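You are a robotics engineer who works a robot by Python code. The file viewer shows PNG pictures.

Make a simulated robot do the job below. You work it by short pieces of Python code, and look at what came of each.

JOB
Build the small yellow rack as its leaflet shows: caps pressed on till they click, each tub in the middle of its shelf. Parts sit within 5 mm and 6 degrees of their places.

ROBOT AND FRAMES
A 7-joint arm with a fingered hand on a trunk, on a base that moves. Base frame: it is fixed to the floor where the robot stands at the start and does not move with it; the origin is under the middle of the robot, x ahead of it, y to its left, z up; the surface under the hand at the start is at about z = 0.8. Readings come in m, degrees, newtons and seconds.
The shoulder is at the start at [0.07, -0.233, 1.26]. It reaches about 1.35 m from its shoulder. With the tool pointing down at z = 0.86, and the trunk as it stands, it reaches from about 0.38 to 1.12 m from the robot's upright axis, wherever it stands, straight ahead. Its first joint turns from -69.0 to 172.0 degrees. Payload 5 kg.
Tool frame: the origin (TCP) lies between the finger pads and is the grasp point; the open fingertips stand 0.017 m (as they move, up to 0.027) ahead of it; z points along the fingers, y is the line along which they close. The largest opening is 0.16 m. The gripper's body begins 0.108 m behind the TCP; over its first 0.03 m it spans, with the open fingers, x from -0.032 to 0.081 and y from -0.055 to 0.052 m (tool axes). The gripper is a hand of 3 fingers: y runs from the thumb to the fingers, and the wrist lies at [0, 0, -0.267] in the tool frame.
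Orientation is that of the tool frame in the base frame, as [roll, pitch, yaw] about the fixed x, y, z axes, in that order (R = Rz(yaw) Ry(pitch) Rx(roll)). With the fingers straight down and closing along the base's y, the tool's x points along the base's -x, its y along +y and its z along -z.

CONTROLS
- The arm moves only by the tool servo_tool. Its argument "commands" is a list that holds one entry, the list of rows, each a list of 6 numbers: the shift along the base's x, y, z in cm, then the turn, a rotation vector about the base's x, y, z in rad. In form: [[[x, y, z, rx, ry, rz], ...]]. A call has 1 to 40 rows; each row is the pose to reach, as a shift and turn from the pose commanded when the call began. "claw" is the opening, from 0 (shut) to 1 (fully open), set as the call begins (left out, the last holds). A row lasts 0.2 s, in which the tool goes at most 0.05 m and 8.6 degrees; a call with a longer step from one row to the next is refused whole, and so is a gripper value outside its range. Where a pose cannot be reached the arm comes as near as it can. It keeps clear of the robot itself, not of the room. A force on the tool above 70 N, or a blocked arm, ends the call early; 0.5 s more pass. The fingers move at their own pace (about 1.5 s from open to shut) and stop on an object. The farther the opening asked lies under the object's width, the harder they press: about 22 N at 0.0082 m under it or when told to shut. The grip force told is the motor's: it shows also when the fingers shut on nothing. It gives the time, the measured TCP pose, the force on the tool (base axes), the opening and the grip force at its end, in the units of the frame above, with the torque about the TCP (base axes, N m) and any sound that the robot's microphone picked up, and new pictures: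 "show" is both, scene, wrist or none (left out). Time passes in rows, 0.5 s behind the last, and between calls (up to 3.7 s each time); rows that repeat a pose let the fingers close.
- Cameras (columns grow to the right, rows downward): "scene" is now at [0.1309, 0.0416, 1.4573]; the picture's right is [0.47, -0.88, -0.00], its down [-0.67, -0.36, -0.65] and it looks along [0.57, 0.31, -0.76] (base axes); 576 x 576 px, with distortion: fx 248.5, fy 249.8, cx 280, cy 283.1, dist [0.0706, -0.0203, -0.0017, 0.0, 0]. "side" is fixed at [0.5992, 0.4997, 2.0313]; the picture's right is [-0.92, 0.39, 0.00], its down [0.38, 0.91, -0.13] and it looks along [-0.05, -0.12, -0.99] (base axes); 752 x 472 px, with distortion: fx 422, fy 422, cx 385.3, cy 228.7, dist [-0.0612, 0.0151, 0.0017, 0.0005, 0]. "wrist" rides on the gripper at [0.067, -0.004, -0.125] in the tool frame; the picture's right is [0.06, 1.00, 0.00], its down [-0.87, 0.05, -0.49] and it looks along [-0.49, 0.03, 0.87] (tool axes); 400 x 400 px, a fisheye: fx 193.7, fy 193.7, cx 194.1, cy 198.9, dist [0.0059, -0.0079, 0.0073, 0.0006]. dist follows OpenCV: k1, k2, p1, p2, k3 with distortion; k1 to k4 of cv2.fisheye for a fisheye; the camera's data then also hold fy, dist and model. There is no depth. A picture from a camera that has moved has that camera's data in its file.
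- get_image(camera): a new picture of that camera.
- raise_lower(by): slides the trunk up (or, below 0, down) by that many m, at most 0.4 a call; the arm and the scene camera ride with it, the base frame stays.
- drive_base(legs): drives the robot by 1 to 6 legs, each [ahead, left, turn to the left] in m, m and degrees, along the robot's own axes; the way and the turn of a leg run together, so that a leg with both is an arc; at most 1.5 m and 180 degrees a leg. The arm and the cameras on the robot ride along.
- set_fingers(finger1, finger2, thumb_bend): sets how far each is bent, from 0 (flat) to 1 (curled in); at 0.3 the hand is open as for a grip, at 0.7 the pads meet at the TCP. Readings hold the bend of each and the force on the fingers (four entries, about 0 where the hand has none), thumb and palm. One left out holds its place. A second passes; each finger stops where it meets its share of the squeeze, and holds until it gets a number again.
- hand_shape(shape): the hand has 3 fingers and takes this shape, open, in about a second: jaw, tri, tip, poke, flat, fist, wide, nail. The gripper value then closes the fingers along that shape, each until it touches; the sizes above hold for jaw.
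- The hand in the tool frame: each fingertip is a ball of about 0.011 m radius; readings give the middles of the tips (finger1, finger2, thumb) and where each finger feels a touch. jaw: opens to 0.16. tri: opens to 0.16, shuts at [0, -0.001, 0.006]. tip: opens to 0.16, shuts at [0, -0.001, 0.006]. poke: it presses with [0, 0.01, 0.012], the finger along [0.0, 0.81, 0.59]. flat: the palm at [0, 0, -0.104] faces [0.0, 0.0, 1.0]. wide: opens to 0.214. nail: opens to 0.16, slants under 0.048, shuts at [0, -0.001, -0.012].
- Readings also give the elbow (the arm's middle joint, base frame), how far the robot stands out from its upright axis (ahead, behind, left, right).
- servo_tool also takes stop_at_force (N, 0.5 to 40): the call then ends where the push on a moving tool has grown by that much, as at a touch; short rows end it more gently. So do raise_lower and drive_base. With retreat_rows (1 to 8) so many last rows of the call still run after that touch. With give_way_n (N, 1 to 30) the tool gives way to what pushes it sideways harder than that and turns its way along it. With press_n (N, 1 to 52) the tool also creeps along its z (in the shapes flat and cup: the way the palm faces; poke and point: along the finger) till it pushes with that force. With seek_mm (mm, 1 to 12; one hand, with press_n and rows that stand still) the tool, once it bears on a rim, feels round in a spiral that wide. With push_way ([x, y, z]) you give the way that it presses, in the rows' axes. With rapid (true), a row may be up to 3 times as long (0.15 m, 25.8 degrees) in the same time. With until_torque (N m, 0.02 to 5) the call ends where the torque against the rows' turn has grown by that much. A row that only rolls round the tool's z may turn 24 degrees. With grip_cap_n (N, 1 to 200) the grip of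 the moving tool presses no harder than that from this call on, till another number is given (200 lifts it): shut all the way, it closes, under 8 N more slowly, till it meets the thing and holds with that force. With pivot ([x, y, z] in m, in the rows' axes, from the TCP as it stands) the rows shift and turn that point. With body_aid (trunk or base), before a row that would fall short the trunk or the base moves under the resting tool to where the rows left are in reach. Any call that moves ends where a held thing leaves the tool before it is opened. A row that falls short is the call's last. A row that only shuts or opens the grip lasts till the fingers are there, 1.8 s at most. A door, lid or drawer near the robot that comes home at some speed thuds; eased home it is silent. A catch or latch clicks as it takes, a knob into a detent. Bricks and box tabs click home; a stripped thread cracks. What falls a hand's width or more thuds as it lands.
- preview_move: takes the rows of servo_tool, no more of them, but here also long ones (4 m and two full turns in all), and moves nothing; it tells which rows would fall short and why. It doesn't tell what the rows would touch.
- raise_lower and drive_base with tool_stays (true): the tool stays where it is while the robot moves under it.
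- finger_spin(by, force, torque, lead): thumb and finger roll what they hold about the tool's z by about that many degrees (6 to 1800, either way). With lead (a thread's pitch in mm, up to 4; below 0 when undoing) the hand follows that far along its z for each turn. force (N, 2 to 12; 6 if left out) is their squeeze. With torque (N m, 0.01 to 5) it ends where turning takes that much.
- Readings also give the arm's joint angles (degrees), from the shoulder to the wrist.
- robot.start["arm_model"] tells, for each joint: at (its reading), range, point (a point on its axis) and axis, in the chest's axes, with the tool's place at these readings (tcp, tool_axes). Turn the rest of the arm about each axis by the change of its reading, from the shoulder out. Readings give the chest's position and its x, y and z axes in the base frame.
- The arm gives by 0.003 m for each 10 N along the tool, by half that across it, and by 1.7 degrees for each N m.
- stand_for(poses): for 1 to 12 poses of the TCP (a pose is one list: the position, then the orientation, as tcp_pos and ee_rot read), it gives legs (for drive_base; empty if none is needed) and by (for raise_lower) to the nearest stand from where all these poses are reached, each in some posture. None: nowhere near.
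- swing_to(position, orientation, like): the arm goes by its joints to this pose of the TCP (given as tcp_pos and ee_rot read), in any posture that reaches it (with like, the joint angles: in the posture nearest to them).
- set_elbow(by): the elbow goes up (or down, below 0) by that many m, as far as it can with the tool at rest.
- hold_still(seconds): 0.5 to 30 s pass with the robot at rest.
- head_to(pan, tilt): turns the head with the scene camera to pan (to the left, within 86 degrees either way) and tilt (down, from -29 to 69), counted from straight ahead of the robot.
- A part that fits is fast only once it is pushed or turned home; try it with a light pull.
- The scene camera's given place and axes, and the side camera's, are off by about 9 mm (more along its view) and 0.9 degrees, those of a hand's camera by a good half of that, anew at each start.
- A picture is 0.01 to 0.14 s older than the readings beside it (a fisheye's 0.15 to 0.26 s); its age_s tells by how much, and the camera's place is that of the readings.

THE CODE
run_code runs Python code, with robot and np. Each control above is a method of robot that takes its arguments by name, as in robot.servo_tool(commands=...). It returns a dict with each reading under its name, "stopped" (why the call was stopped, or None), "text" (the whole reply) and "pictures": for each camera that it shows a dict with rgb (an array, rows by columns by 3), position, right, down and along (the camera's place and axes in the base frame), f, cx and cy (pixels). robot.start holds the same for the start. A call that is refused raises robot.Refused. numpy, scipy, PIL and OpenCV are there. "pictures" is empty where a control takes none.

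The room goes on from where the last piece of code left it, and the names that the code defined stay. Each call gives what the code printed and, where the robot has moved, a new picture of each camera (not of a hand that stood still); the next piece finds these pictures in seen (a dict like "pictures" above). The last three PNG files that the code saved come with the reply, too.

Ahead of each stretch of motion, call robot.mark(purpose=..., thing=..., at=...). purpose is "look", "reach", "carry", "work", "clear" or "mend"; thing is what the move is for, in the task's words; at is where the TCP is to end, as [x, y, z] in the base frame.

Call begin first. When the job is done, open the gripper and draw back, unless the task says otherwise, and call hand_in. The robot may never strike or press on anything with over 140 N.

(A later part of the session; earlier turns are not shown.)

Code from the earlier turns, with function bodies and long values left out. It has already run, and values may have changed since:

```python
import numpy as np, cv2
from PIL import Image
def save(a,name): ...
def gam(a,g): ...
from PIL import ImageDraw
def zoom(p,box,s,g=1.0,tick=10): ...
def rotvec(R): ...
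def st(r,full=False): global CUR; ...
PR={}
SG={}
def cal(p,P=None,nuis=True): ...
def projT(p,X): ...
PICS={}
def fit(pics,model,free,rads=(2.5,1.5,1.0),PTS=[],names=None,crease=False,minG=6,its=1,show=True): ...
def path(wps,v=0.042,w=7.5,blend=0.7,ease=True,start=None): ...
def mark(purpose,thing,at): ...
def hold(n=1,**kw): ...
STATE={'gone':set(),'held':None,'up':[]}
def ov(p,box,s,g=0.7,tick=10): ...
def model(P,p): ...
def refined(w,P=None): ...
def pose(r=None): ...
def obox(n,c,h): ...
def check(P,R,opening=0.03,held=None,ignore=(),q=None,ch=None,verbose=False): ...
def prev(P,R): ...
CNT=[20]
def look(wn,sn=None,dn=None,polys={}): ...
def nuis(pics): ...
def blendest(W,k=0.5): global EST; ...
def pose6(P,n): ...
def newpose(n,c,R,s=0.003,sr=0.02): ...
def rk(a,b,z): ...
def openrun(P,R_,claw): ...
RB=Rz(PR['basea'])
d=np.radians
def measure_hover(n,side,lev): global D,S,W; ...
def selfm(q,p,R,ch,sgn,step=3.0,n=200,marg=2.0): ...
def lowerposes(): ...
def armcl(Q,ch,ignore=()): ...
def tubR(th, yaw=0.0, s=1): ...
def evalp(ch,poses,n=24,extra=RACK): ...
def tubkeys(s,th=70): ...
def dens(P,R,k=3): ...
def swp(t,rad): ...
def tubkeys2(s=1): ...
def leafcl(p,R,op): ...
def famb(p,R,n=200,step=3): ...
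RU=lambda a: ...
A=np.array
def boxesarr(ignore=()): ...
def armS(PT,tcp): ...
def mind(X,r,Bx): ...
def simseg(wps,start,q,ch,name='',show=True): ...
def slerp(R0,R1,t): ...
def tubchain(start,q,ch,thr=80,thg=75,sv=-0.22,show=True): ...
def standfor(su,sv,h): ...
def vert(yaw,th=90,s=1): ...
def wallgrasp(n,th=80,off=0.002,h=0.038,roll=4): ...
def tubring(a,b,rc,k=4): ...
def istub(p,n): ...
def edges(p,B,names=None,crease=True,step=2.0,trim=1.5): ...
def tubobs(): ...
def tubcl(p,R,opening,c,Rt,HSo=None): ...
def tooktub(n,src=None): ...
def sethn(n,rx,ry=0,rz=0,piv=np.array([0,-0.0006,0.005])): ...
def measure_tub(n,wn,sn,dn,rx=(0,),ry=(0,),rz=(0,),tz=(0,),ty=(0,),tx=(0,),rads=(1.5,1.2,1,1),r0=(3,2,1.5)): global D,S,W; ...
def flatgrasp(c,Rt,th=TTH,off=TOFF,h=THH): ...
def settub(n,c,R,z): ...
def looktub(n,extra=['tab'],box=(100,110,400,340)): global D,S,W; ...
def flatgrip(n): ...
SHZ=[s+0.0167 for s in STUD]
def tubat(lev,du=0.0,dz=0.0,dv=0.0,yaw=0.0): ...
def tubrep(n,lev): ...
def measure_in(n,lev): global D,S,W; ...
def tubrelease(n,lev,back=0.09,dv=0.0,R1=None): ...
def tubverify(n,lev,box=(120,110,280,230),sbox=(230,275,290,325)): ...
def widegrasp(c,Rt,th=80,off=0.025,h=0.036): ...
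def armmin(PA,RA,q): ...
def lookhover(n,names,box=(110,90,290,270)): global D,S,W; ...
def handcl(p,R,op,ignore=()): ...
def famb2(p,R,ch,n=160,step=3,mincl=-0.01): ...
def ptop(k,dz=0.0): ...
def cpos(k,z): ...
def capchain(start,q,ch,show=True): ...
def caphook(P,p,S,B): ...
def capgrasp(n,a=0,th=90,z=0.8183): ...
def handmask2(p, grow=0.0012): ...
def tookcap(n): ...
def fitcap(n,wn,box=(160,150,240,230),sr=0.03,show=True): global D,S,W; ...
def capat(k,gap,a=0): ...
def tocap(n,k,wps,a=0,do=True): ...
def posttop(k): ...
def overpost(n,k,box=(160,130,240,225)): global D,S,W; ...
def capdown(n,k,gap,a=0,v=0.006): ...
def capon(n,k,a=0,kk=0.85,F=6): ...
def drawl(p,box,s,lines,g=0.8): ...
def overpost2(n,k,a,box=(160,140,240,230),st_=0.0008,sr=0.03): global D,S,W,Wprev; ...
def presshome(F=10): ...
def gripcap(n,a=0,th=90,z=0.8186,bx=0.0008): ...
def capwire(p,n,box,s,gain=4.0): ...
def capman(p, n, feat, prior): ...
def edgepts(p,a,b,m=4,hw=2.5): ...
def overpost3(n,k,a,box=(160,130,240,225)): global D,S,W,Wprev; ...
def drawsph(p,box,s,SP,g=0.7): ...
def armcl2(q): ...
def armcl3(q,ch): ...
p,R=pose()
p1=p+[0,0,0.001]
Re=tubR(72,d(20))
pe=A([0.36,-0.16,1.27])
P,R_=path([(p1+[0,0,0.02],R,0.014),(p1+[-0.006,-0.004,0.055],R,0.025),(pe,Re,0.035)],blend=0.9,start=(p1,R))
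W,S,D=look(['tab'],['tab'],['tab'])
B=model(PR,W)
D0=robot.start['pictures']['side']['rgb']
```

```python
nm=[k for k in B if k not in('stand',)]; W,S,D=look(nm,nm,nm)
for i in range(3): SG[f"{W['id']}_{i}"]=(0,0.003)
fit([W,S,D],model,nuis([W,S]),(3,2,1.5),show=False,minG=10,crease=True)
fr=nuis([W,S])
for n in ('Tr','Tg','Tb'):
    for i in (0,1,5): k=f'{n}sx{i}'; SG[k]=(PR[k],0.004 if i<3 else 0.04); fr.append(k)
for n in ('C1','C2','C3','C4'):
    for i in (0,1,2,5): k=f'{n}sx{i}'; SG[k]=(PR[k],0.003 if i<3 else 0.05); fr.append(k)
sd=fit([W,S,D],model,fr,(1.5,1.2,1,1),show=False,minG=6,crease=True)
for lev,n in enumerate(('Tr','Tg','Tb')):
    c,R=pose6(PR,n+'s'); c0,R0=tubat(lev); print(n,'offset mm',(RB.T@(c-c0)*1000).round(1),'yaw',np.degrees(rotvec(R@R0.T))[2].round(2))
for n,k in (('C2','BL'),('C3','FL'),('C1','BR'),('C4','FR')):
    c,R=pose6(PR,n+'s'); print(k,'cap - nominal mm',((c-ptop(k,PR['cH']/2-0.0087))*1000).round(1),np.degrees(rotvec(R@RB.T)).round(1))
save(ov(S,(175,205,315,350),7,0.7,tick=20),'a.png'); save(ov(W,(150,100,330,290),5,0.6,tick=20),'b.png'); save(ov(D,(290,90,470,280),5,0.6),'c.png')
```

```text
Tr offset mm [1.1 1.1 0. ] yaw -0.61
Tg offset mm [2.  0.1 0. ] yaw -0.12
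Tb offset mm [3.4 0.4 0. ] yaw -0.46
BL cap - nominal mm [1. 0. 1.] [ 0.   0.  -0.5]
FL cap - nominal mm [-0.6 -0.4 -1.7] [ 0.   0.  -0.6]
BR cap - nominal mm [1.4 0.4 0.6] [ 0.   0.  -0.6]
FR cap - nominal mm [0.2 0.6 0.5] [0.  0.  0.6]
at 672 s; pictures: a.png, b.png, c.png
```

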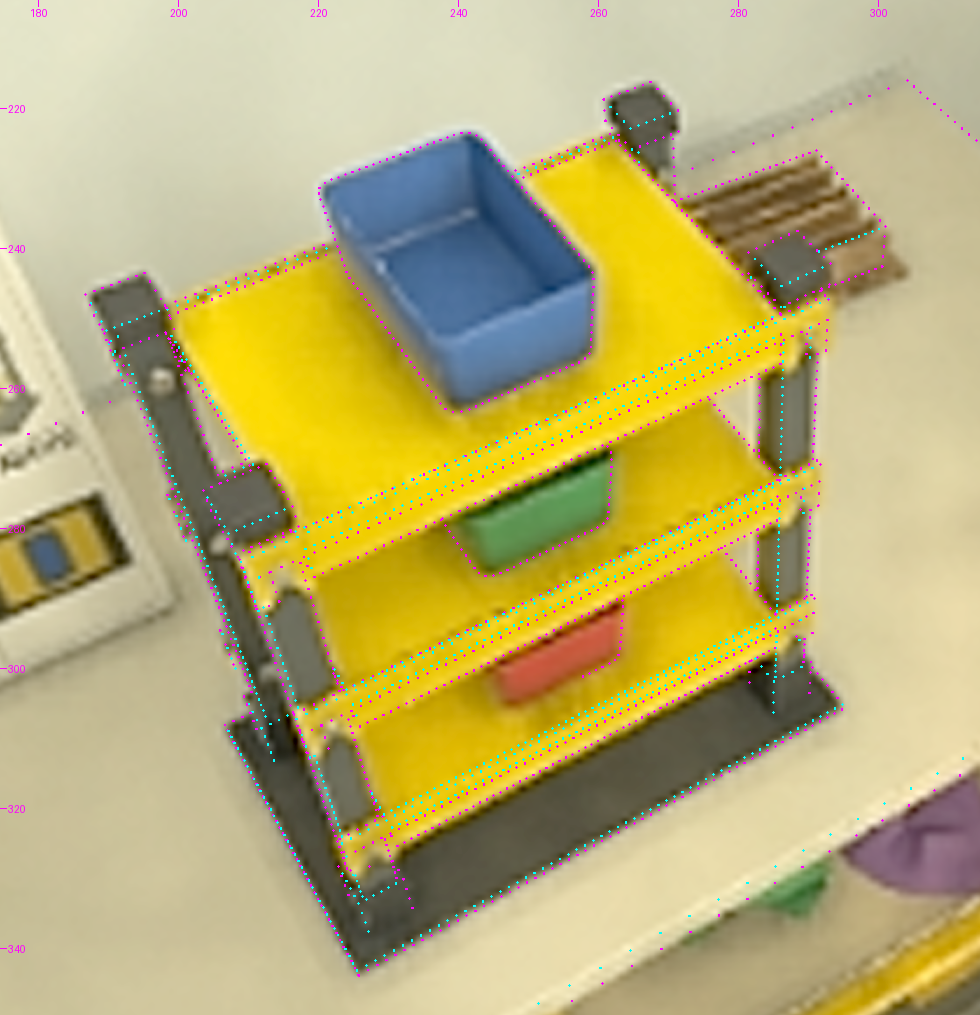

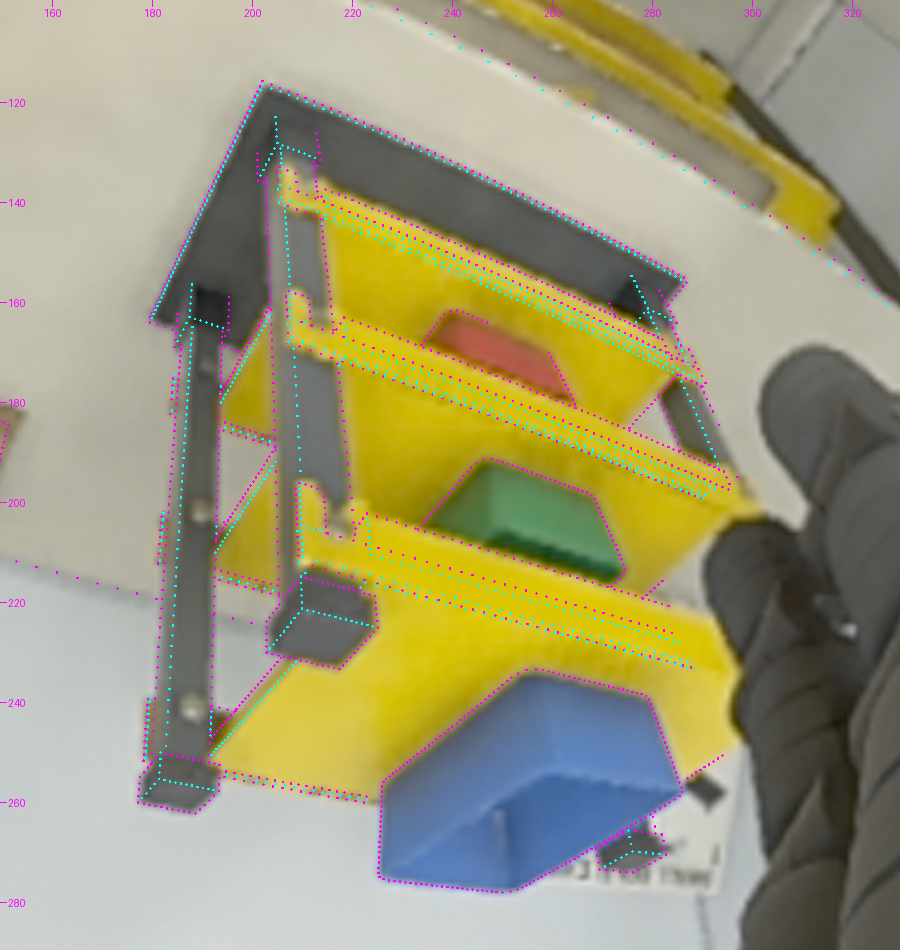

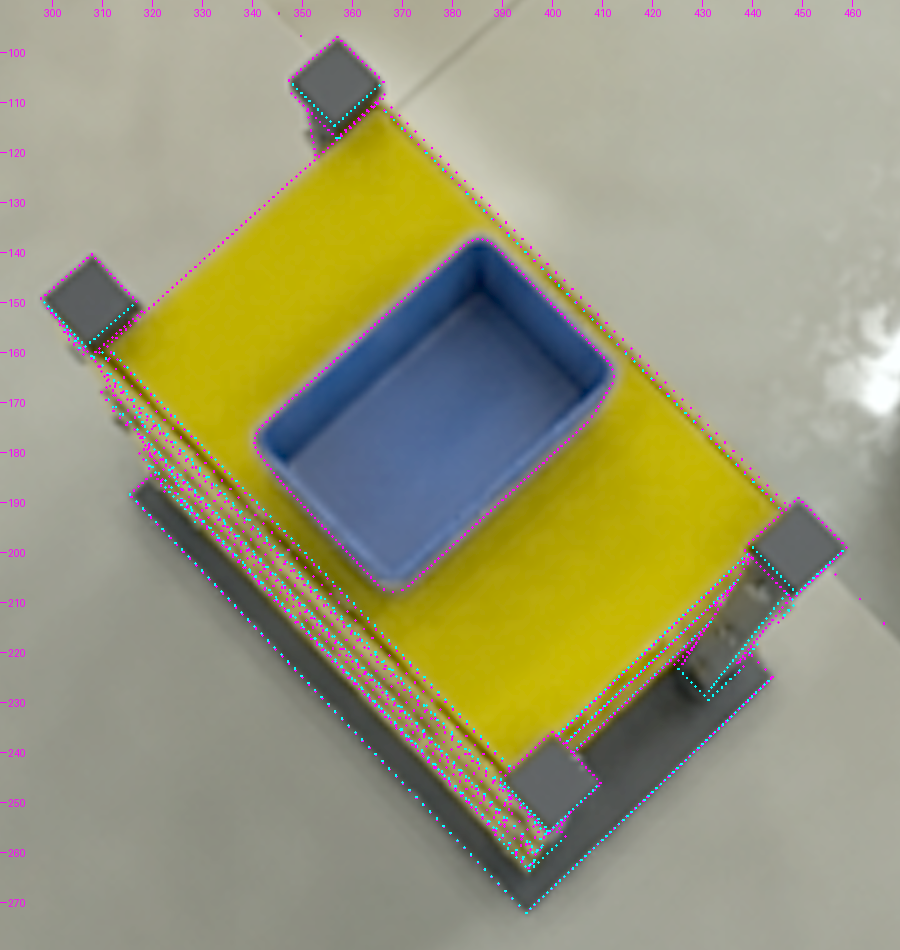

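```python
sv=dict(PR); n='Tb'
print('shelf3 offset',(RB.T@(model(PR,D)['Sh3'][0]-rk(0,0,1.146))*1000).round(1), model(PR,D)['Sh3'][2].round(4))
for pics in ([D],[S],[W],[D,S,W]):
    PR.update(sv); fr=[]
    for i in (0,1,5): k=f'{n}sx{i}'; SG[k]=(sv[k],0.01 if i<3 else 0.05); fr.append(k)
    sd=fit(pics,model,fr,(1.5,1.2,1,1),show=False,minG=6); c,R=pose6(PR,n+'s'); c0,R0=tubat(2); print([p['cam'] for p in pics],(RB.T@(c-c0)*1000).round(1))
PR.update(sv)
# direct read in the side picture: tub rim against cap tops
from scipy.ndimage import map_coordinates as mc
q=cal(D); rgb=D['rgb'].astype(float)
def prof(v,z,us,f):
    X=A([rk(u,v,z) for u in us]); uv=projT(q,X); return f(np.stack([mc(rgb[...,k],uv[:,::-1].T,order=3) for k in range(3)],1))
us=np.arange(-0.085,0.0851,0.0002)
pb=np.mean([prof(v,1.2,us,lambda c:c[:,2]-c[:,0]) for v in np.linspace(-0.02,0.02,9)],0); th=(pb.min()+np.percentile(pb,80))/2; idx=np.where(pb>th)[0]; print('tub rim u',us[idx[0]].round(4),us[idx[-1]].round(4),'mid mm',round((us[idx[0]]+us[idx[-1]])*500,1))
save(zoom(D,(330,125,425,220),10,0.6),'a.png')
```

```text
shelf3 offset [-2.1  0.   0.5] [0.1271 0.0796 0.0047]
['side'] [3.4 0.4 0. ]
['scene'] [ 3.6 -0.7  0. ]
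['wrist'] [4.1 1.3 0. ]
['side', 'scene', 'wrist'] [3.4 0.4 0. ]
tub rim u -0.0628 0.0698 mid mm 3.5
at 672 s; pictures: a.png
```

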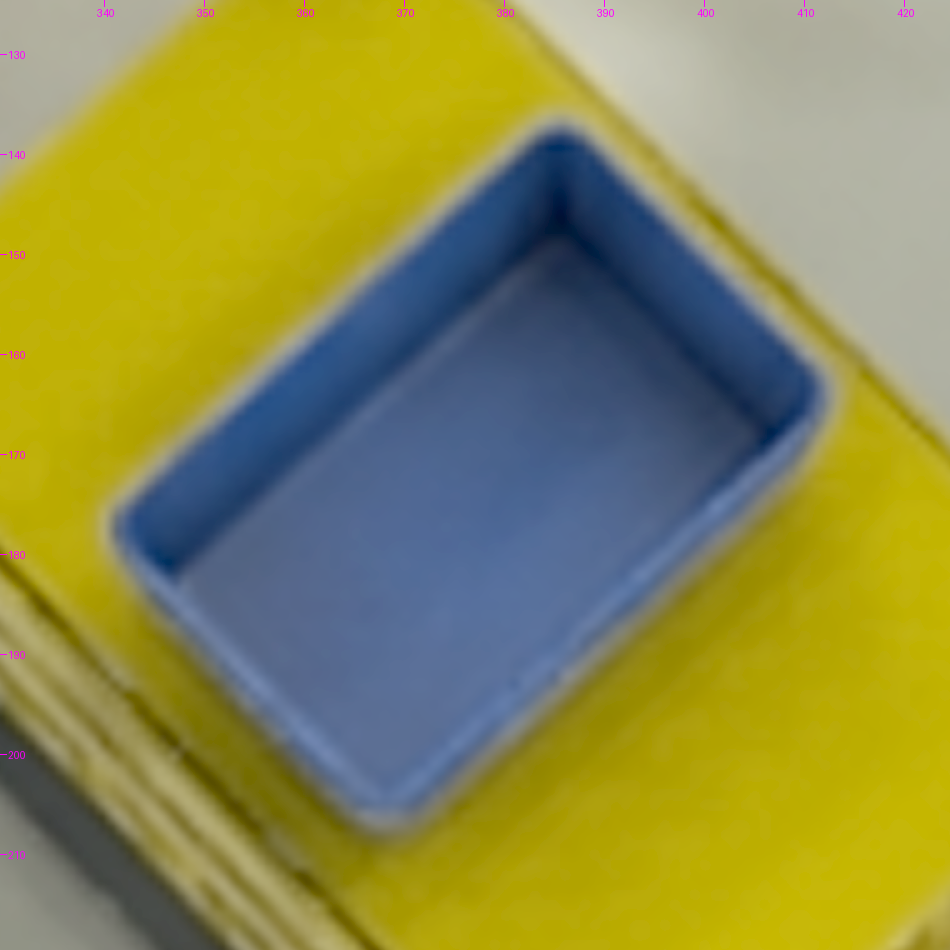

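```python
import io
def plot(curves,xs,name,W_=1100,H_=500):
    im=Image.new('RGB',(W_,H_),'white'); dr=ImageDraw.Draw(im); lo=min(c.min() for c,_ in curves); hi=max(c.max() for c,_ in curves)
    X=(xs-xs[0])/(xs[-1]-xs[0])*(W_-1)
    for t in np.arange(np.ceil(xs[0]*1000),xs[-1]*1000,1):
        x=(t/1000-xs[0])/(xs[-1]-xs[0])*(W_-1); dr.line((x,0,x,H_),fill=(200,200,200) if t%5==0 else (240,240,240))
        if t%5==0: dr.text((x+2,2),str(int(t)),fill='black')
    for c,col in curves: dr.line(list(zip(X,(hi-c)/(hi-lo)*(H_-30)+20)),fill=col,width=2)
    return np.array(im)
out=[]
for us in (np.arange(-0.097,-0.065,0.0002),np.arange(0.065,0.097,0.0002)):
    cs=[]
    for vs,col in ((np.linspace(-0.115,-0.065,25),'red'),(np.linspace(0.065,0.115,25),'blue')):
        cs.append((np.mean([prof(v,1.151,us,lambda c:c[:,1]) for v in vs],0),col)); cs.append((np.mean([prof(v,1.151,us,lambda c:c[:,2]) for v in vs],0),{'red':'orange','blue':'cyan'}[col]))
    out.append(plot(cs,us,'',H_=400))
save(np.vstack(out),'a.png')
B=model(PR,D)
for k in ('B4','B4l','B4p','B5','B5l','B5p','Sh3','Sh2','Sh1','B1','B2','B6','B3'): print(k,(RB.T@(B[k][0]-rk(0,0,0))*1000).round(1),(np.abs(RB.T@B[k][1])@B[k][2]*1000).round(1))
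print(SHZ)
```

```text
B4 [ -77.4   -0.  1131.5] [  7.6 125.6   9.9]
B4l [ -83.4    0.  1143.9] [  1.6 153.4   6.9]
B4p [ -83.4 -148.5 1126.7] [ 1.6  5.  10.3]
B5 [  77.4    0.  1131.5] [  7.6 125.6   9.9]
B5l [  83.4   -0.  1143.9] [  1.6 153.4   6.9]
B5p [  83.4  148.5 1126.7] [ 1.6  5.  10.3]
Sh3 [  -2.1    0.  1146.5] [ 79.8 127.2   5.3]
Sh2 [  -3.2   -1.2 1026.5] [ 80.  127.3   5. ]
Sh1 [ -2.8  -0.8 908.3] [ 79.8 127.2   5.9]
B1 [-76.9  -0.9 891.5] [  7.7 125.6   9.9]
B2 [ 77.4   0.  891.5] [  7.6 125.6   9.9]
B6 [ -77.4   -0.  1011.5] [  7.6 125.6   9.9]
B3 [  77.4    0.  1011.5] [  7.6 125.6   9.9]
[0.9112, 1.0312, 1.1512]
at 672 s; pictures: a.png
```

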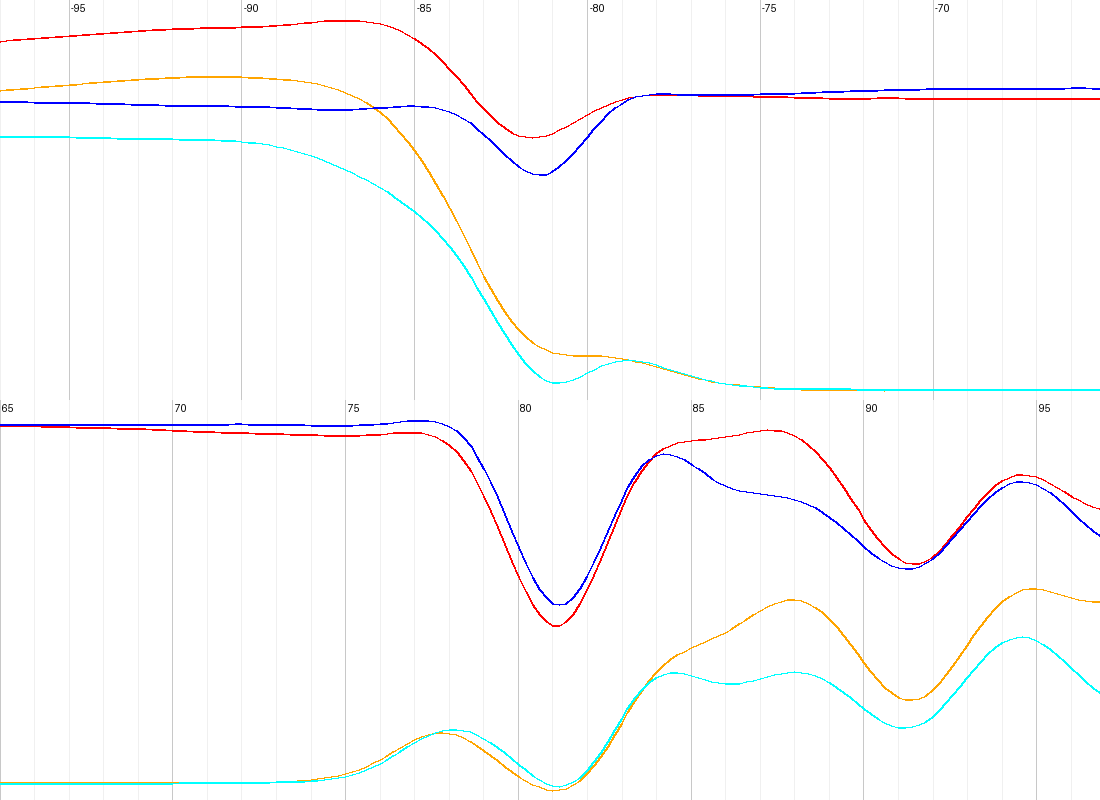

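```python
def rect(p,z,ur=(-0.1,0.1),vr=(-0.14,0.14),s=4000,g=0.7):
    us=np.arange(ur[0],ur[1],1/s); vs=np.arange(vr[0],vr[1],1/s); U,V=np.meshgrid(us,vs)
    X=rk(0,0,z)+np.c_[U.ravel(),V.ravel(),0*U.ravel()]@RB.T; uv=projT(cal(p),X).astype(np.float32).reshape(*U.shape,2)
    a=gam(cv2.remap(p['rgb'],uv[...,0],uv[...,1],cv2.INTER_CUBIC),g); im=Image.fromarray(a); dr=ImageDraw.Draw(im)
    for t in range(int(ur[0]*1000),int(ur[1]*1000),5):
        x=(t/1000-ur[0])*s
        for y in range(0,a.shape[0],40): dr.line((x,y,x,y+(5 if t%10==0 else 2)),fill=(255,0,255))
        if t%10==0: dr.text((x+2,8),str(t),fill=(255,0,255))
    return np.array(im)
for k in range(104,129):
    p=PICS.get(f'W{k}')
    if p is not None: print(k,refined(p)[0].round(3),end=' | ')
p=PICS['W119']; save(np.vstack([rect(p,1.151,vr=(-0.11,-0.02),s=5000),rect(p,1.2,vr=(-0.06,0.05),s=5000)]),'a.png')
p=PICS['W108']; save(np.vstack([rect(p,1.151,vr=(0.02,0.11),s=5000),rect(p,1.2,vr=(-0.05,0.06),s=5000)]),'b.png')
p=PICS['W121']; save(np.vstack([rect(p,1.151,vr=(-0.11,-0.02),s=5000),rect(p,1.2,vr=(-0.06,0.05),s=5000)]),'c.png')
```

```text
104 [0.535 0.574 0.85 ] | 105 [0.536 0.573 0.819] | 106 [0.652 0.22  1.201] | 107 [0.649 0.223 1.189] | 108 [0.649 0.221 1.176] | 109 [0.651 0.221 1.177] | 110 [0.503 0.648 0.851] | 111 [0.503 0.642 0.82 ] | 112 [0.51  0.218 1.2  ] | 113 [0.508 0.22  1.188] | 114 [0.506 0.219 1.183] | 115 [0.507 0.217 1.184] | 116 [0.508 0.219 1.176] | 117 [0.67  0.6   0.851] | 118 [0.669 0.597 0.819] | 119 [ 0.652 -0.062  1.2  ] | 120 [ 0.65  -0.06   1.187] | 121 [ 0.65  -0.063  1.187] | 122 [ 0.65  -0.063  1.176] | 123 [0.439 0.185 0.856] | 124 [0.447 0.185 0.817] | 125 [0.441 0.185 1.207] | 126 [ 0.515 -0.062  1.2  ] | 127 [ 0.515 -0.062  1.19 ] | 128 [ 0.515 -0.061  1.176] |
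at 672 s; pictures: a.png, b.png, c.png
```

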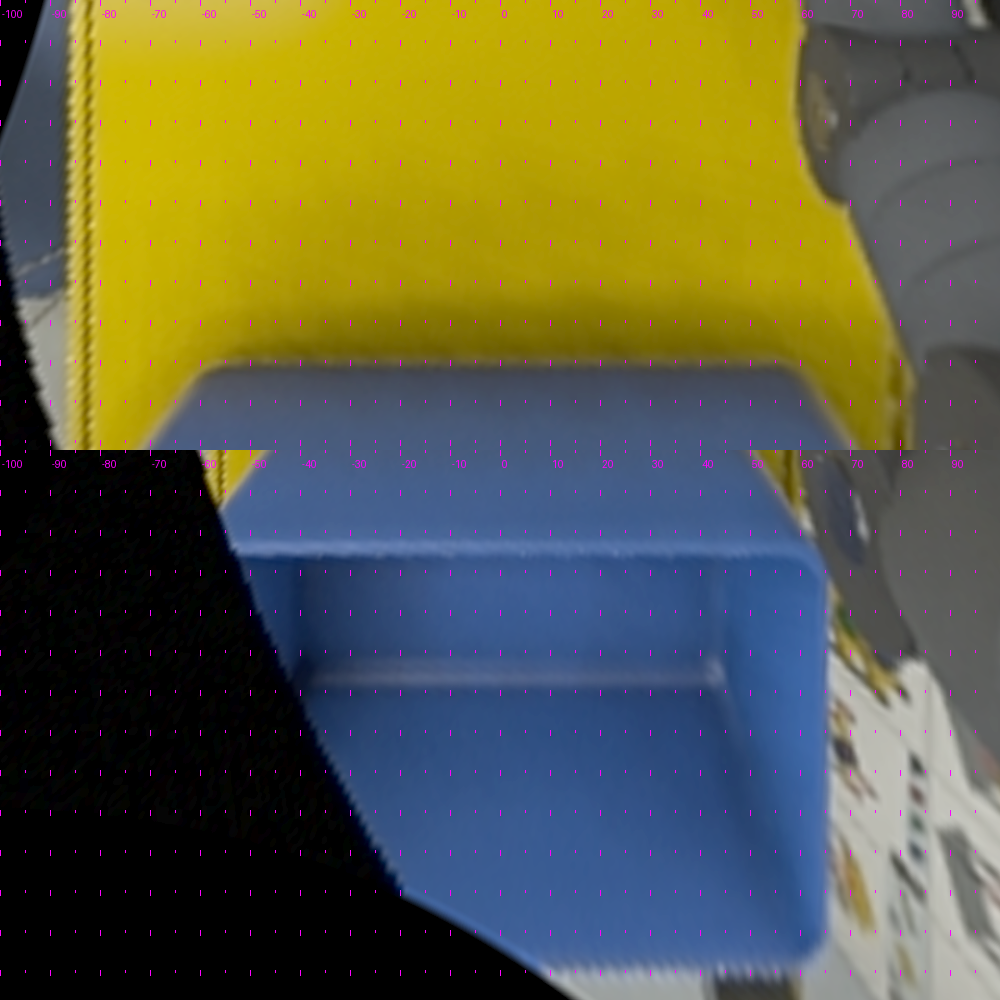

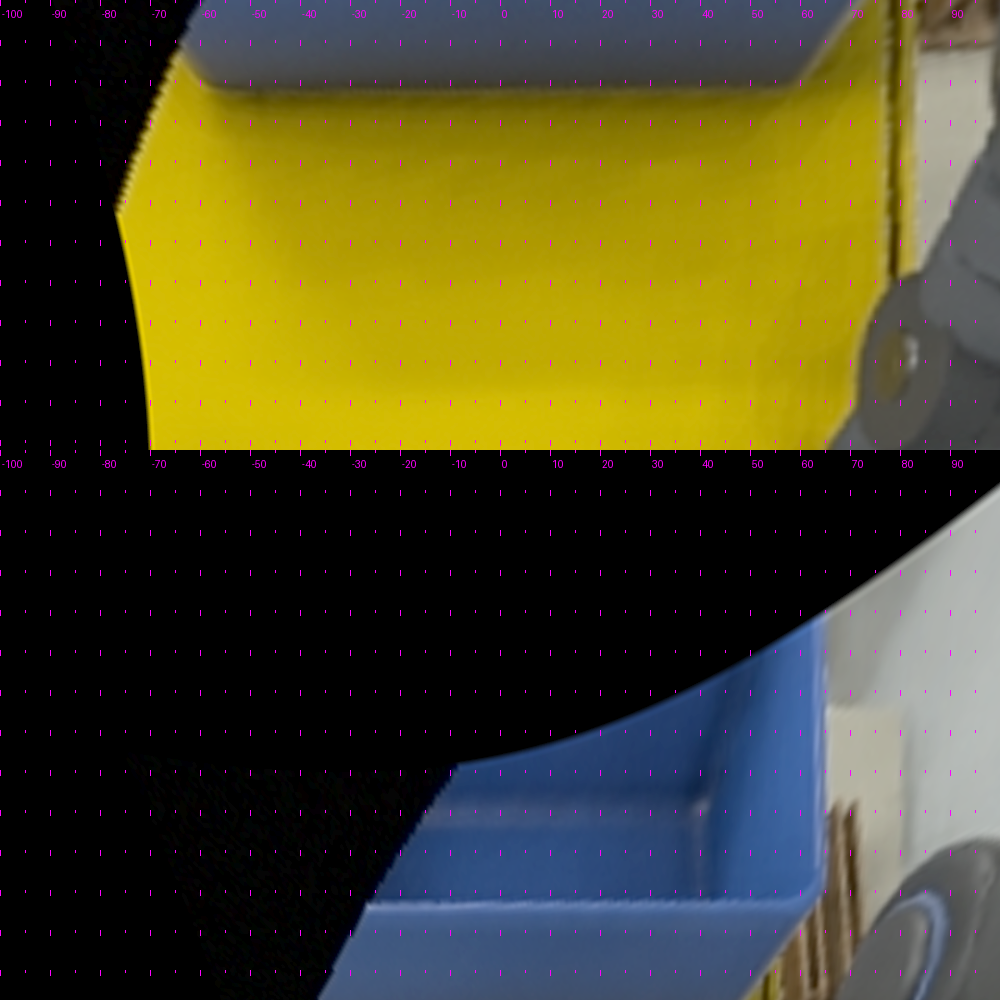

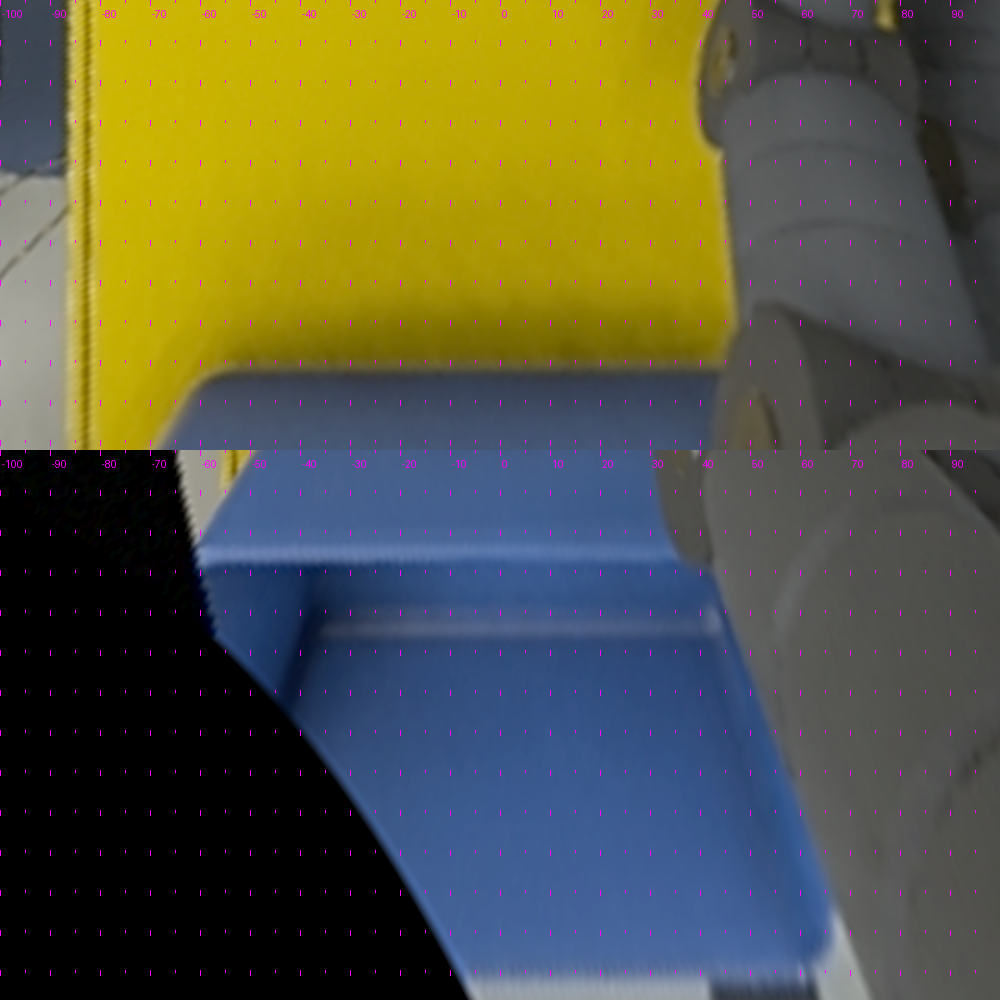

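```python
us=np.arange(-0.09,0.0901,0.0002)
for k in (110,117,119,122,126,128,CNT[0]):
    p=PICS[f'D{k}']; q=cal(p); rgb=p['rgb'].astype(float)
    pb=np.mean([prof(v,1.2,us,lambda c:c[:,2]-c[:,0]) for v in np.linspace(-0.02,0.02,15)],0); th=(pb.min()+np.percentile(pb,80))/2; idx=np.where(pb>th)[0]
    pg=np.mean([prof(v,1.151,us,lambda c:c[:,1]) for v in np.linspace(0.06,0.10,25)],0); a=(us>-0.085)&(us<-0.078); b=(us>0.078)&(us<0.085)
    print(k,'tub',round(us[idx[0]]*1000,1),round(us[idx[-1]]*1000,1),'gaps',round(us[a][pg[a].argmin()]*1000,1),round(us[b][pg[b].argmin()]*1000,1))
```

```text
110 tub -90.0 69.4 gaps -82.2 80.0
117 tub -90.0 69.4 gaps -82.4 80.0
119 tub -90.0 69.6 gaps -82.4 80.0
122 tub -90.0 70.0 gaps -81.4 81.2
126 tub -90.0 69.2 gaps -82.4 80.2
128 tub -90.0 69.2 gaps -82.4 80.0
130 tub -90.0 69.8 gaps -81.4 81.2
at 672 s; pictures: none, as the robot has not moved
```

Request:
hand_in()

```text
Handed in.
```

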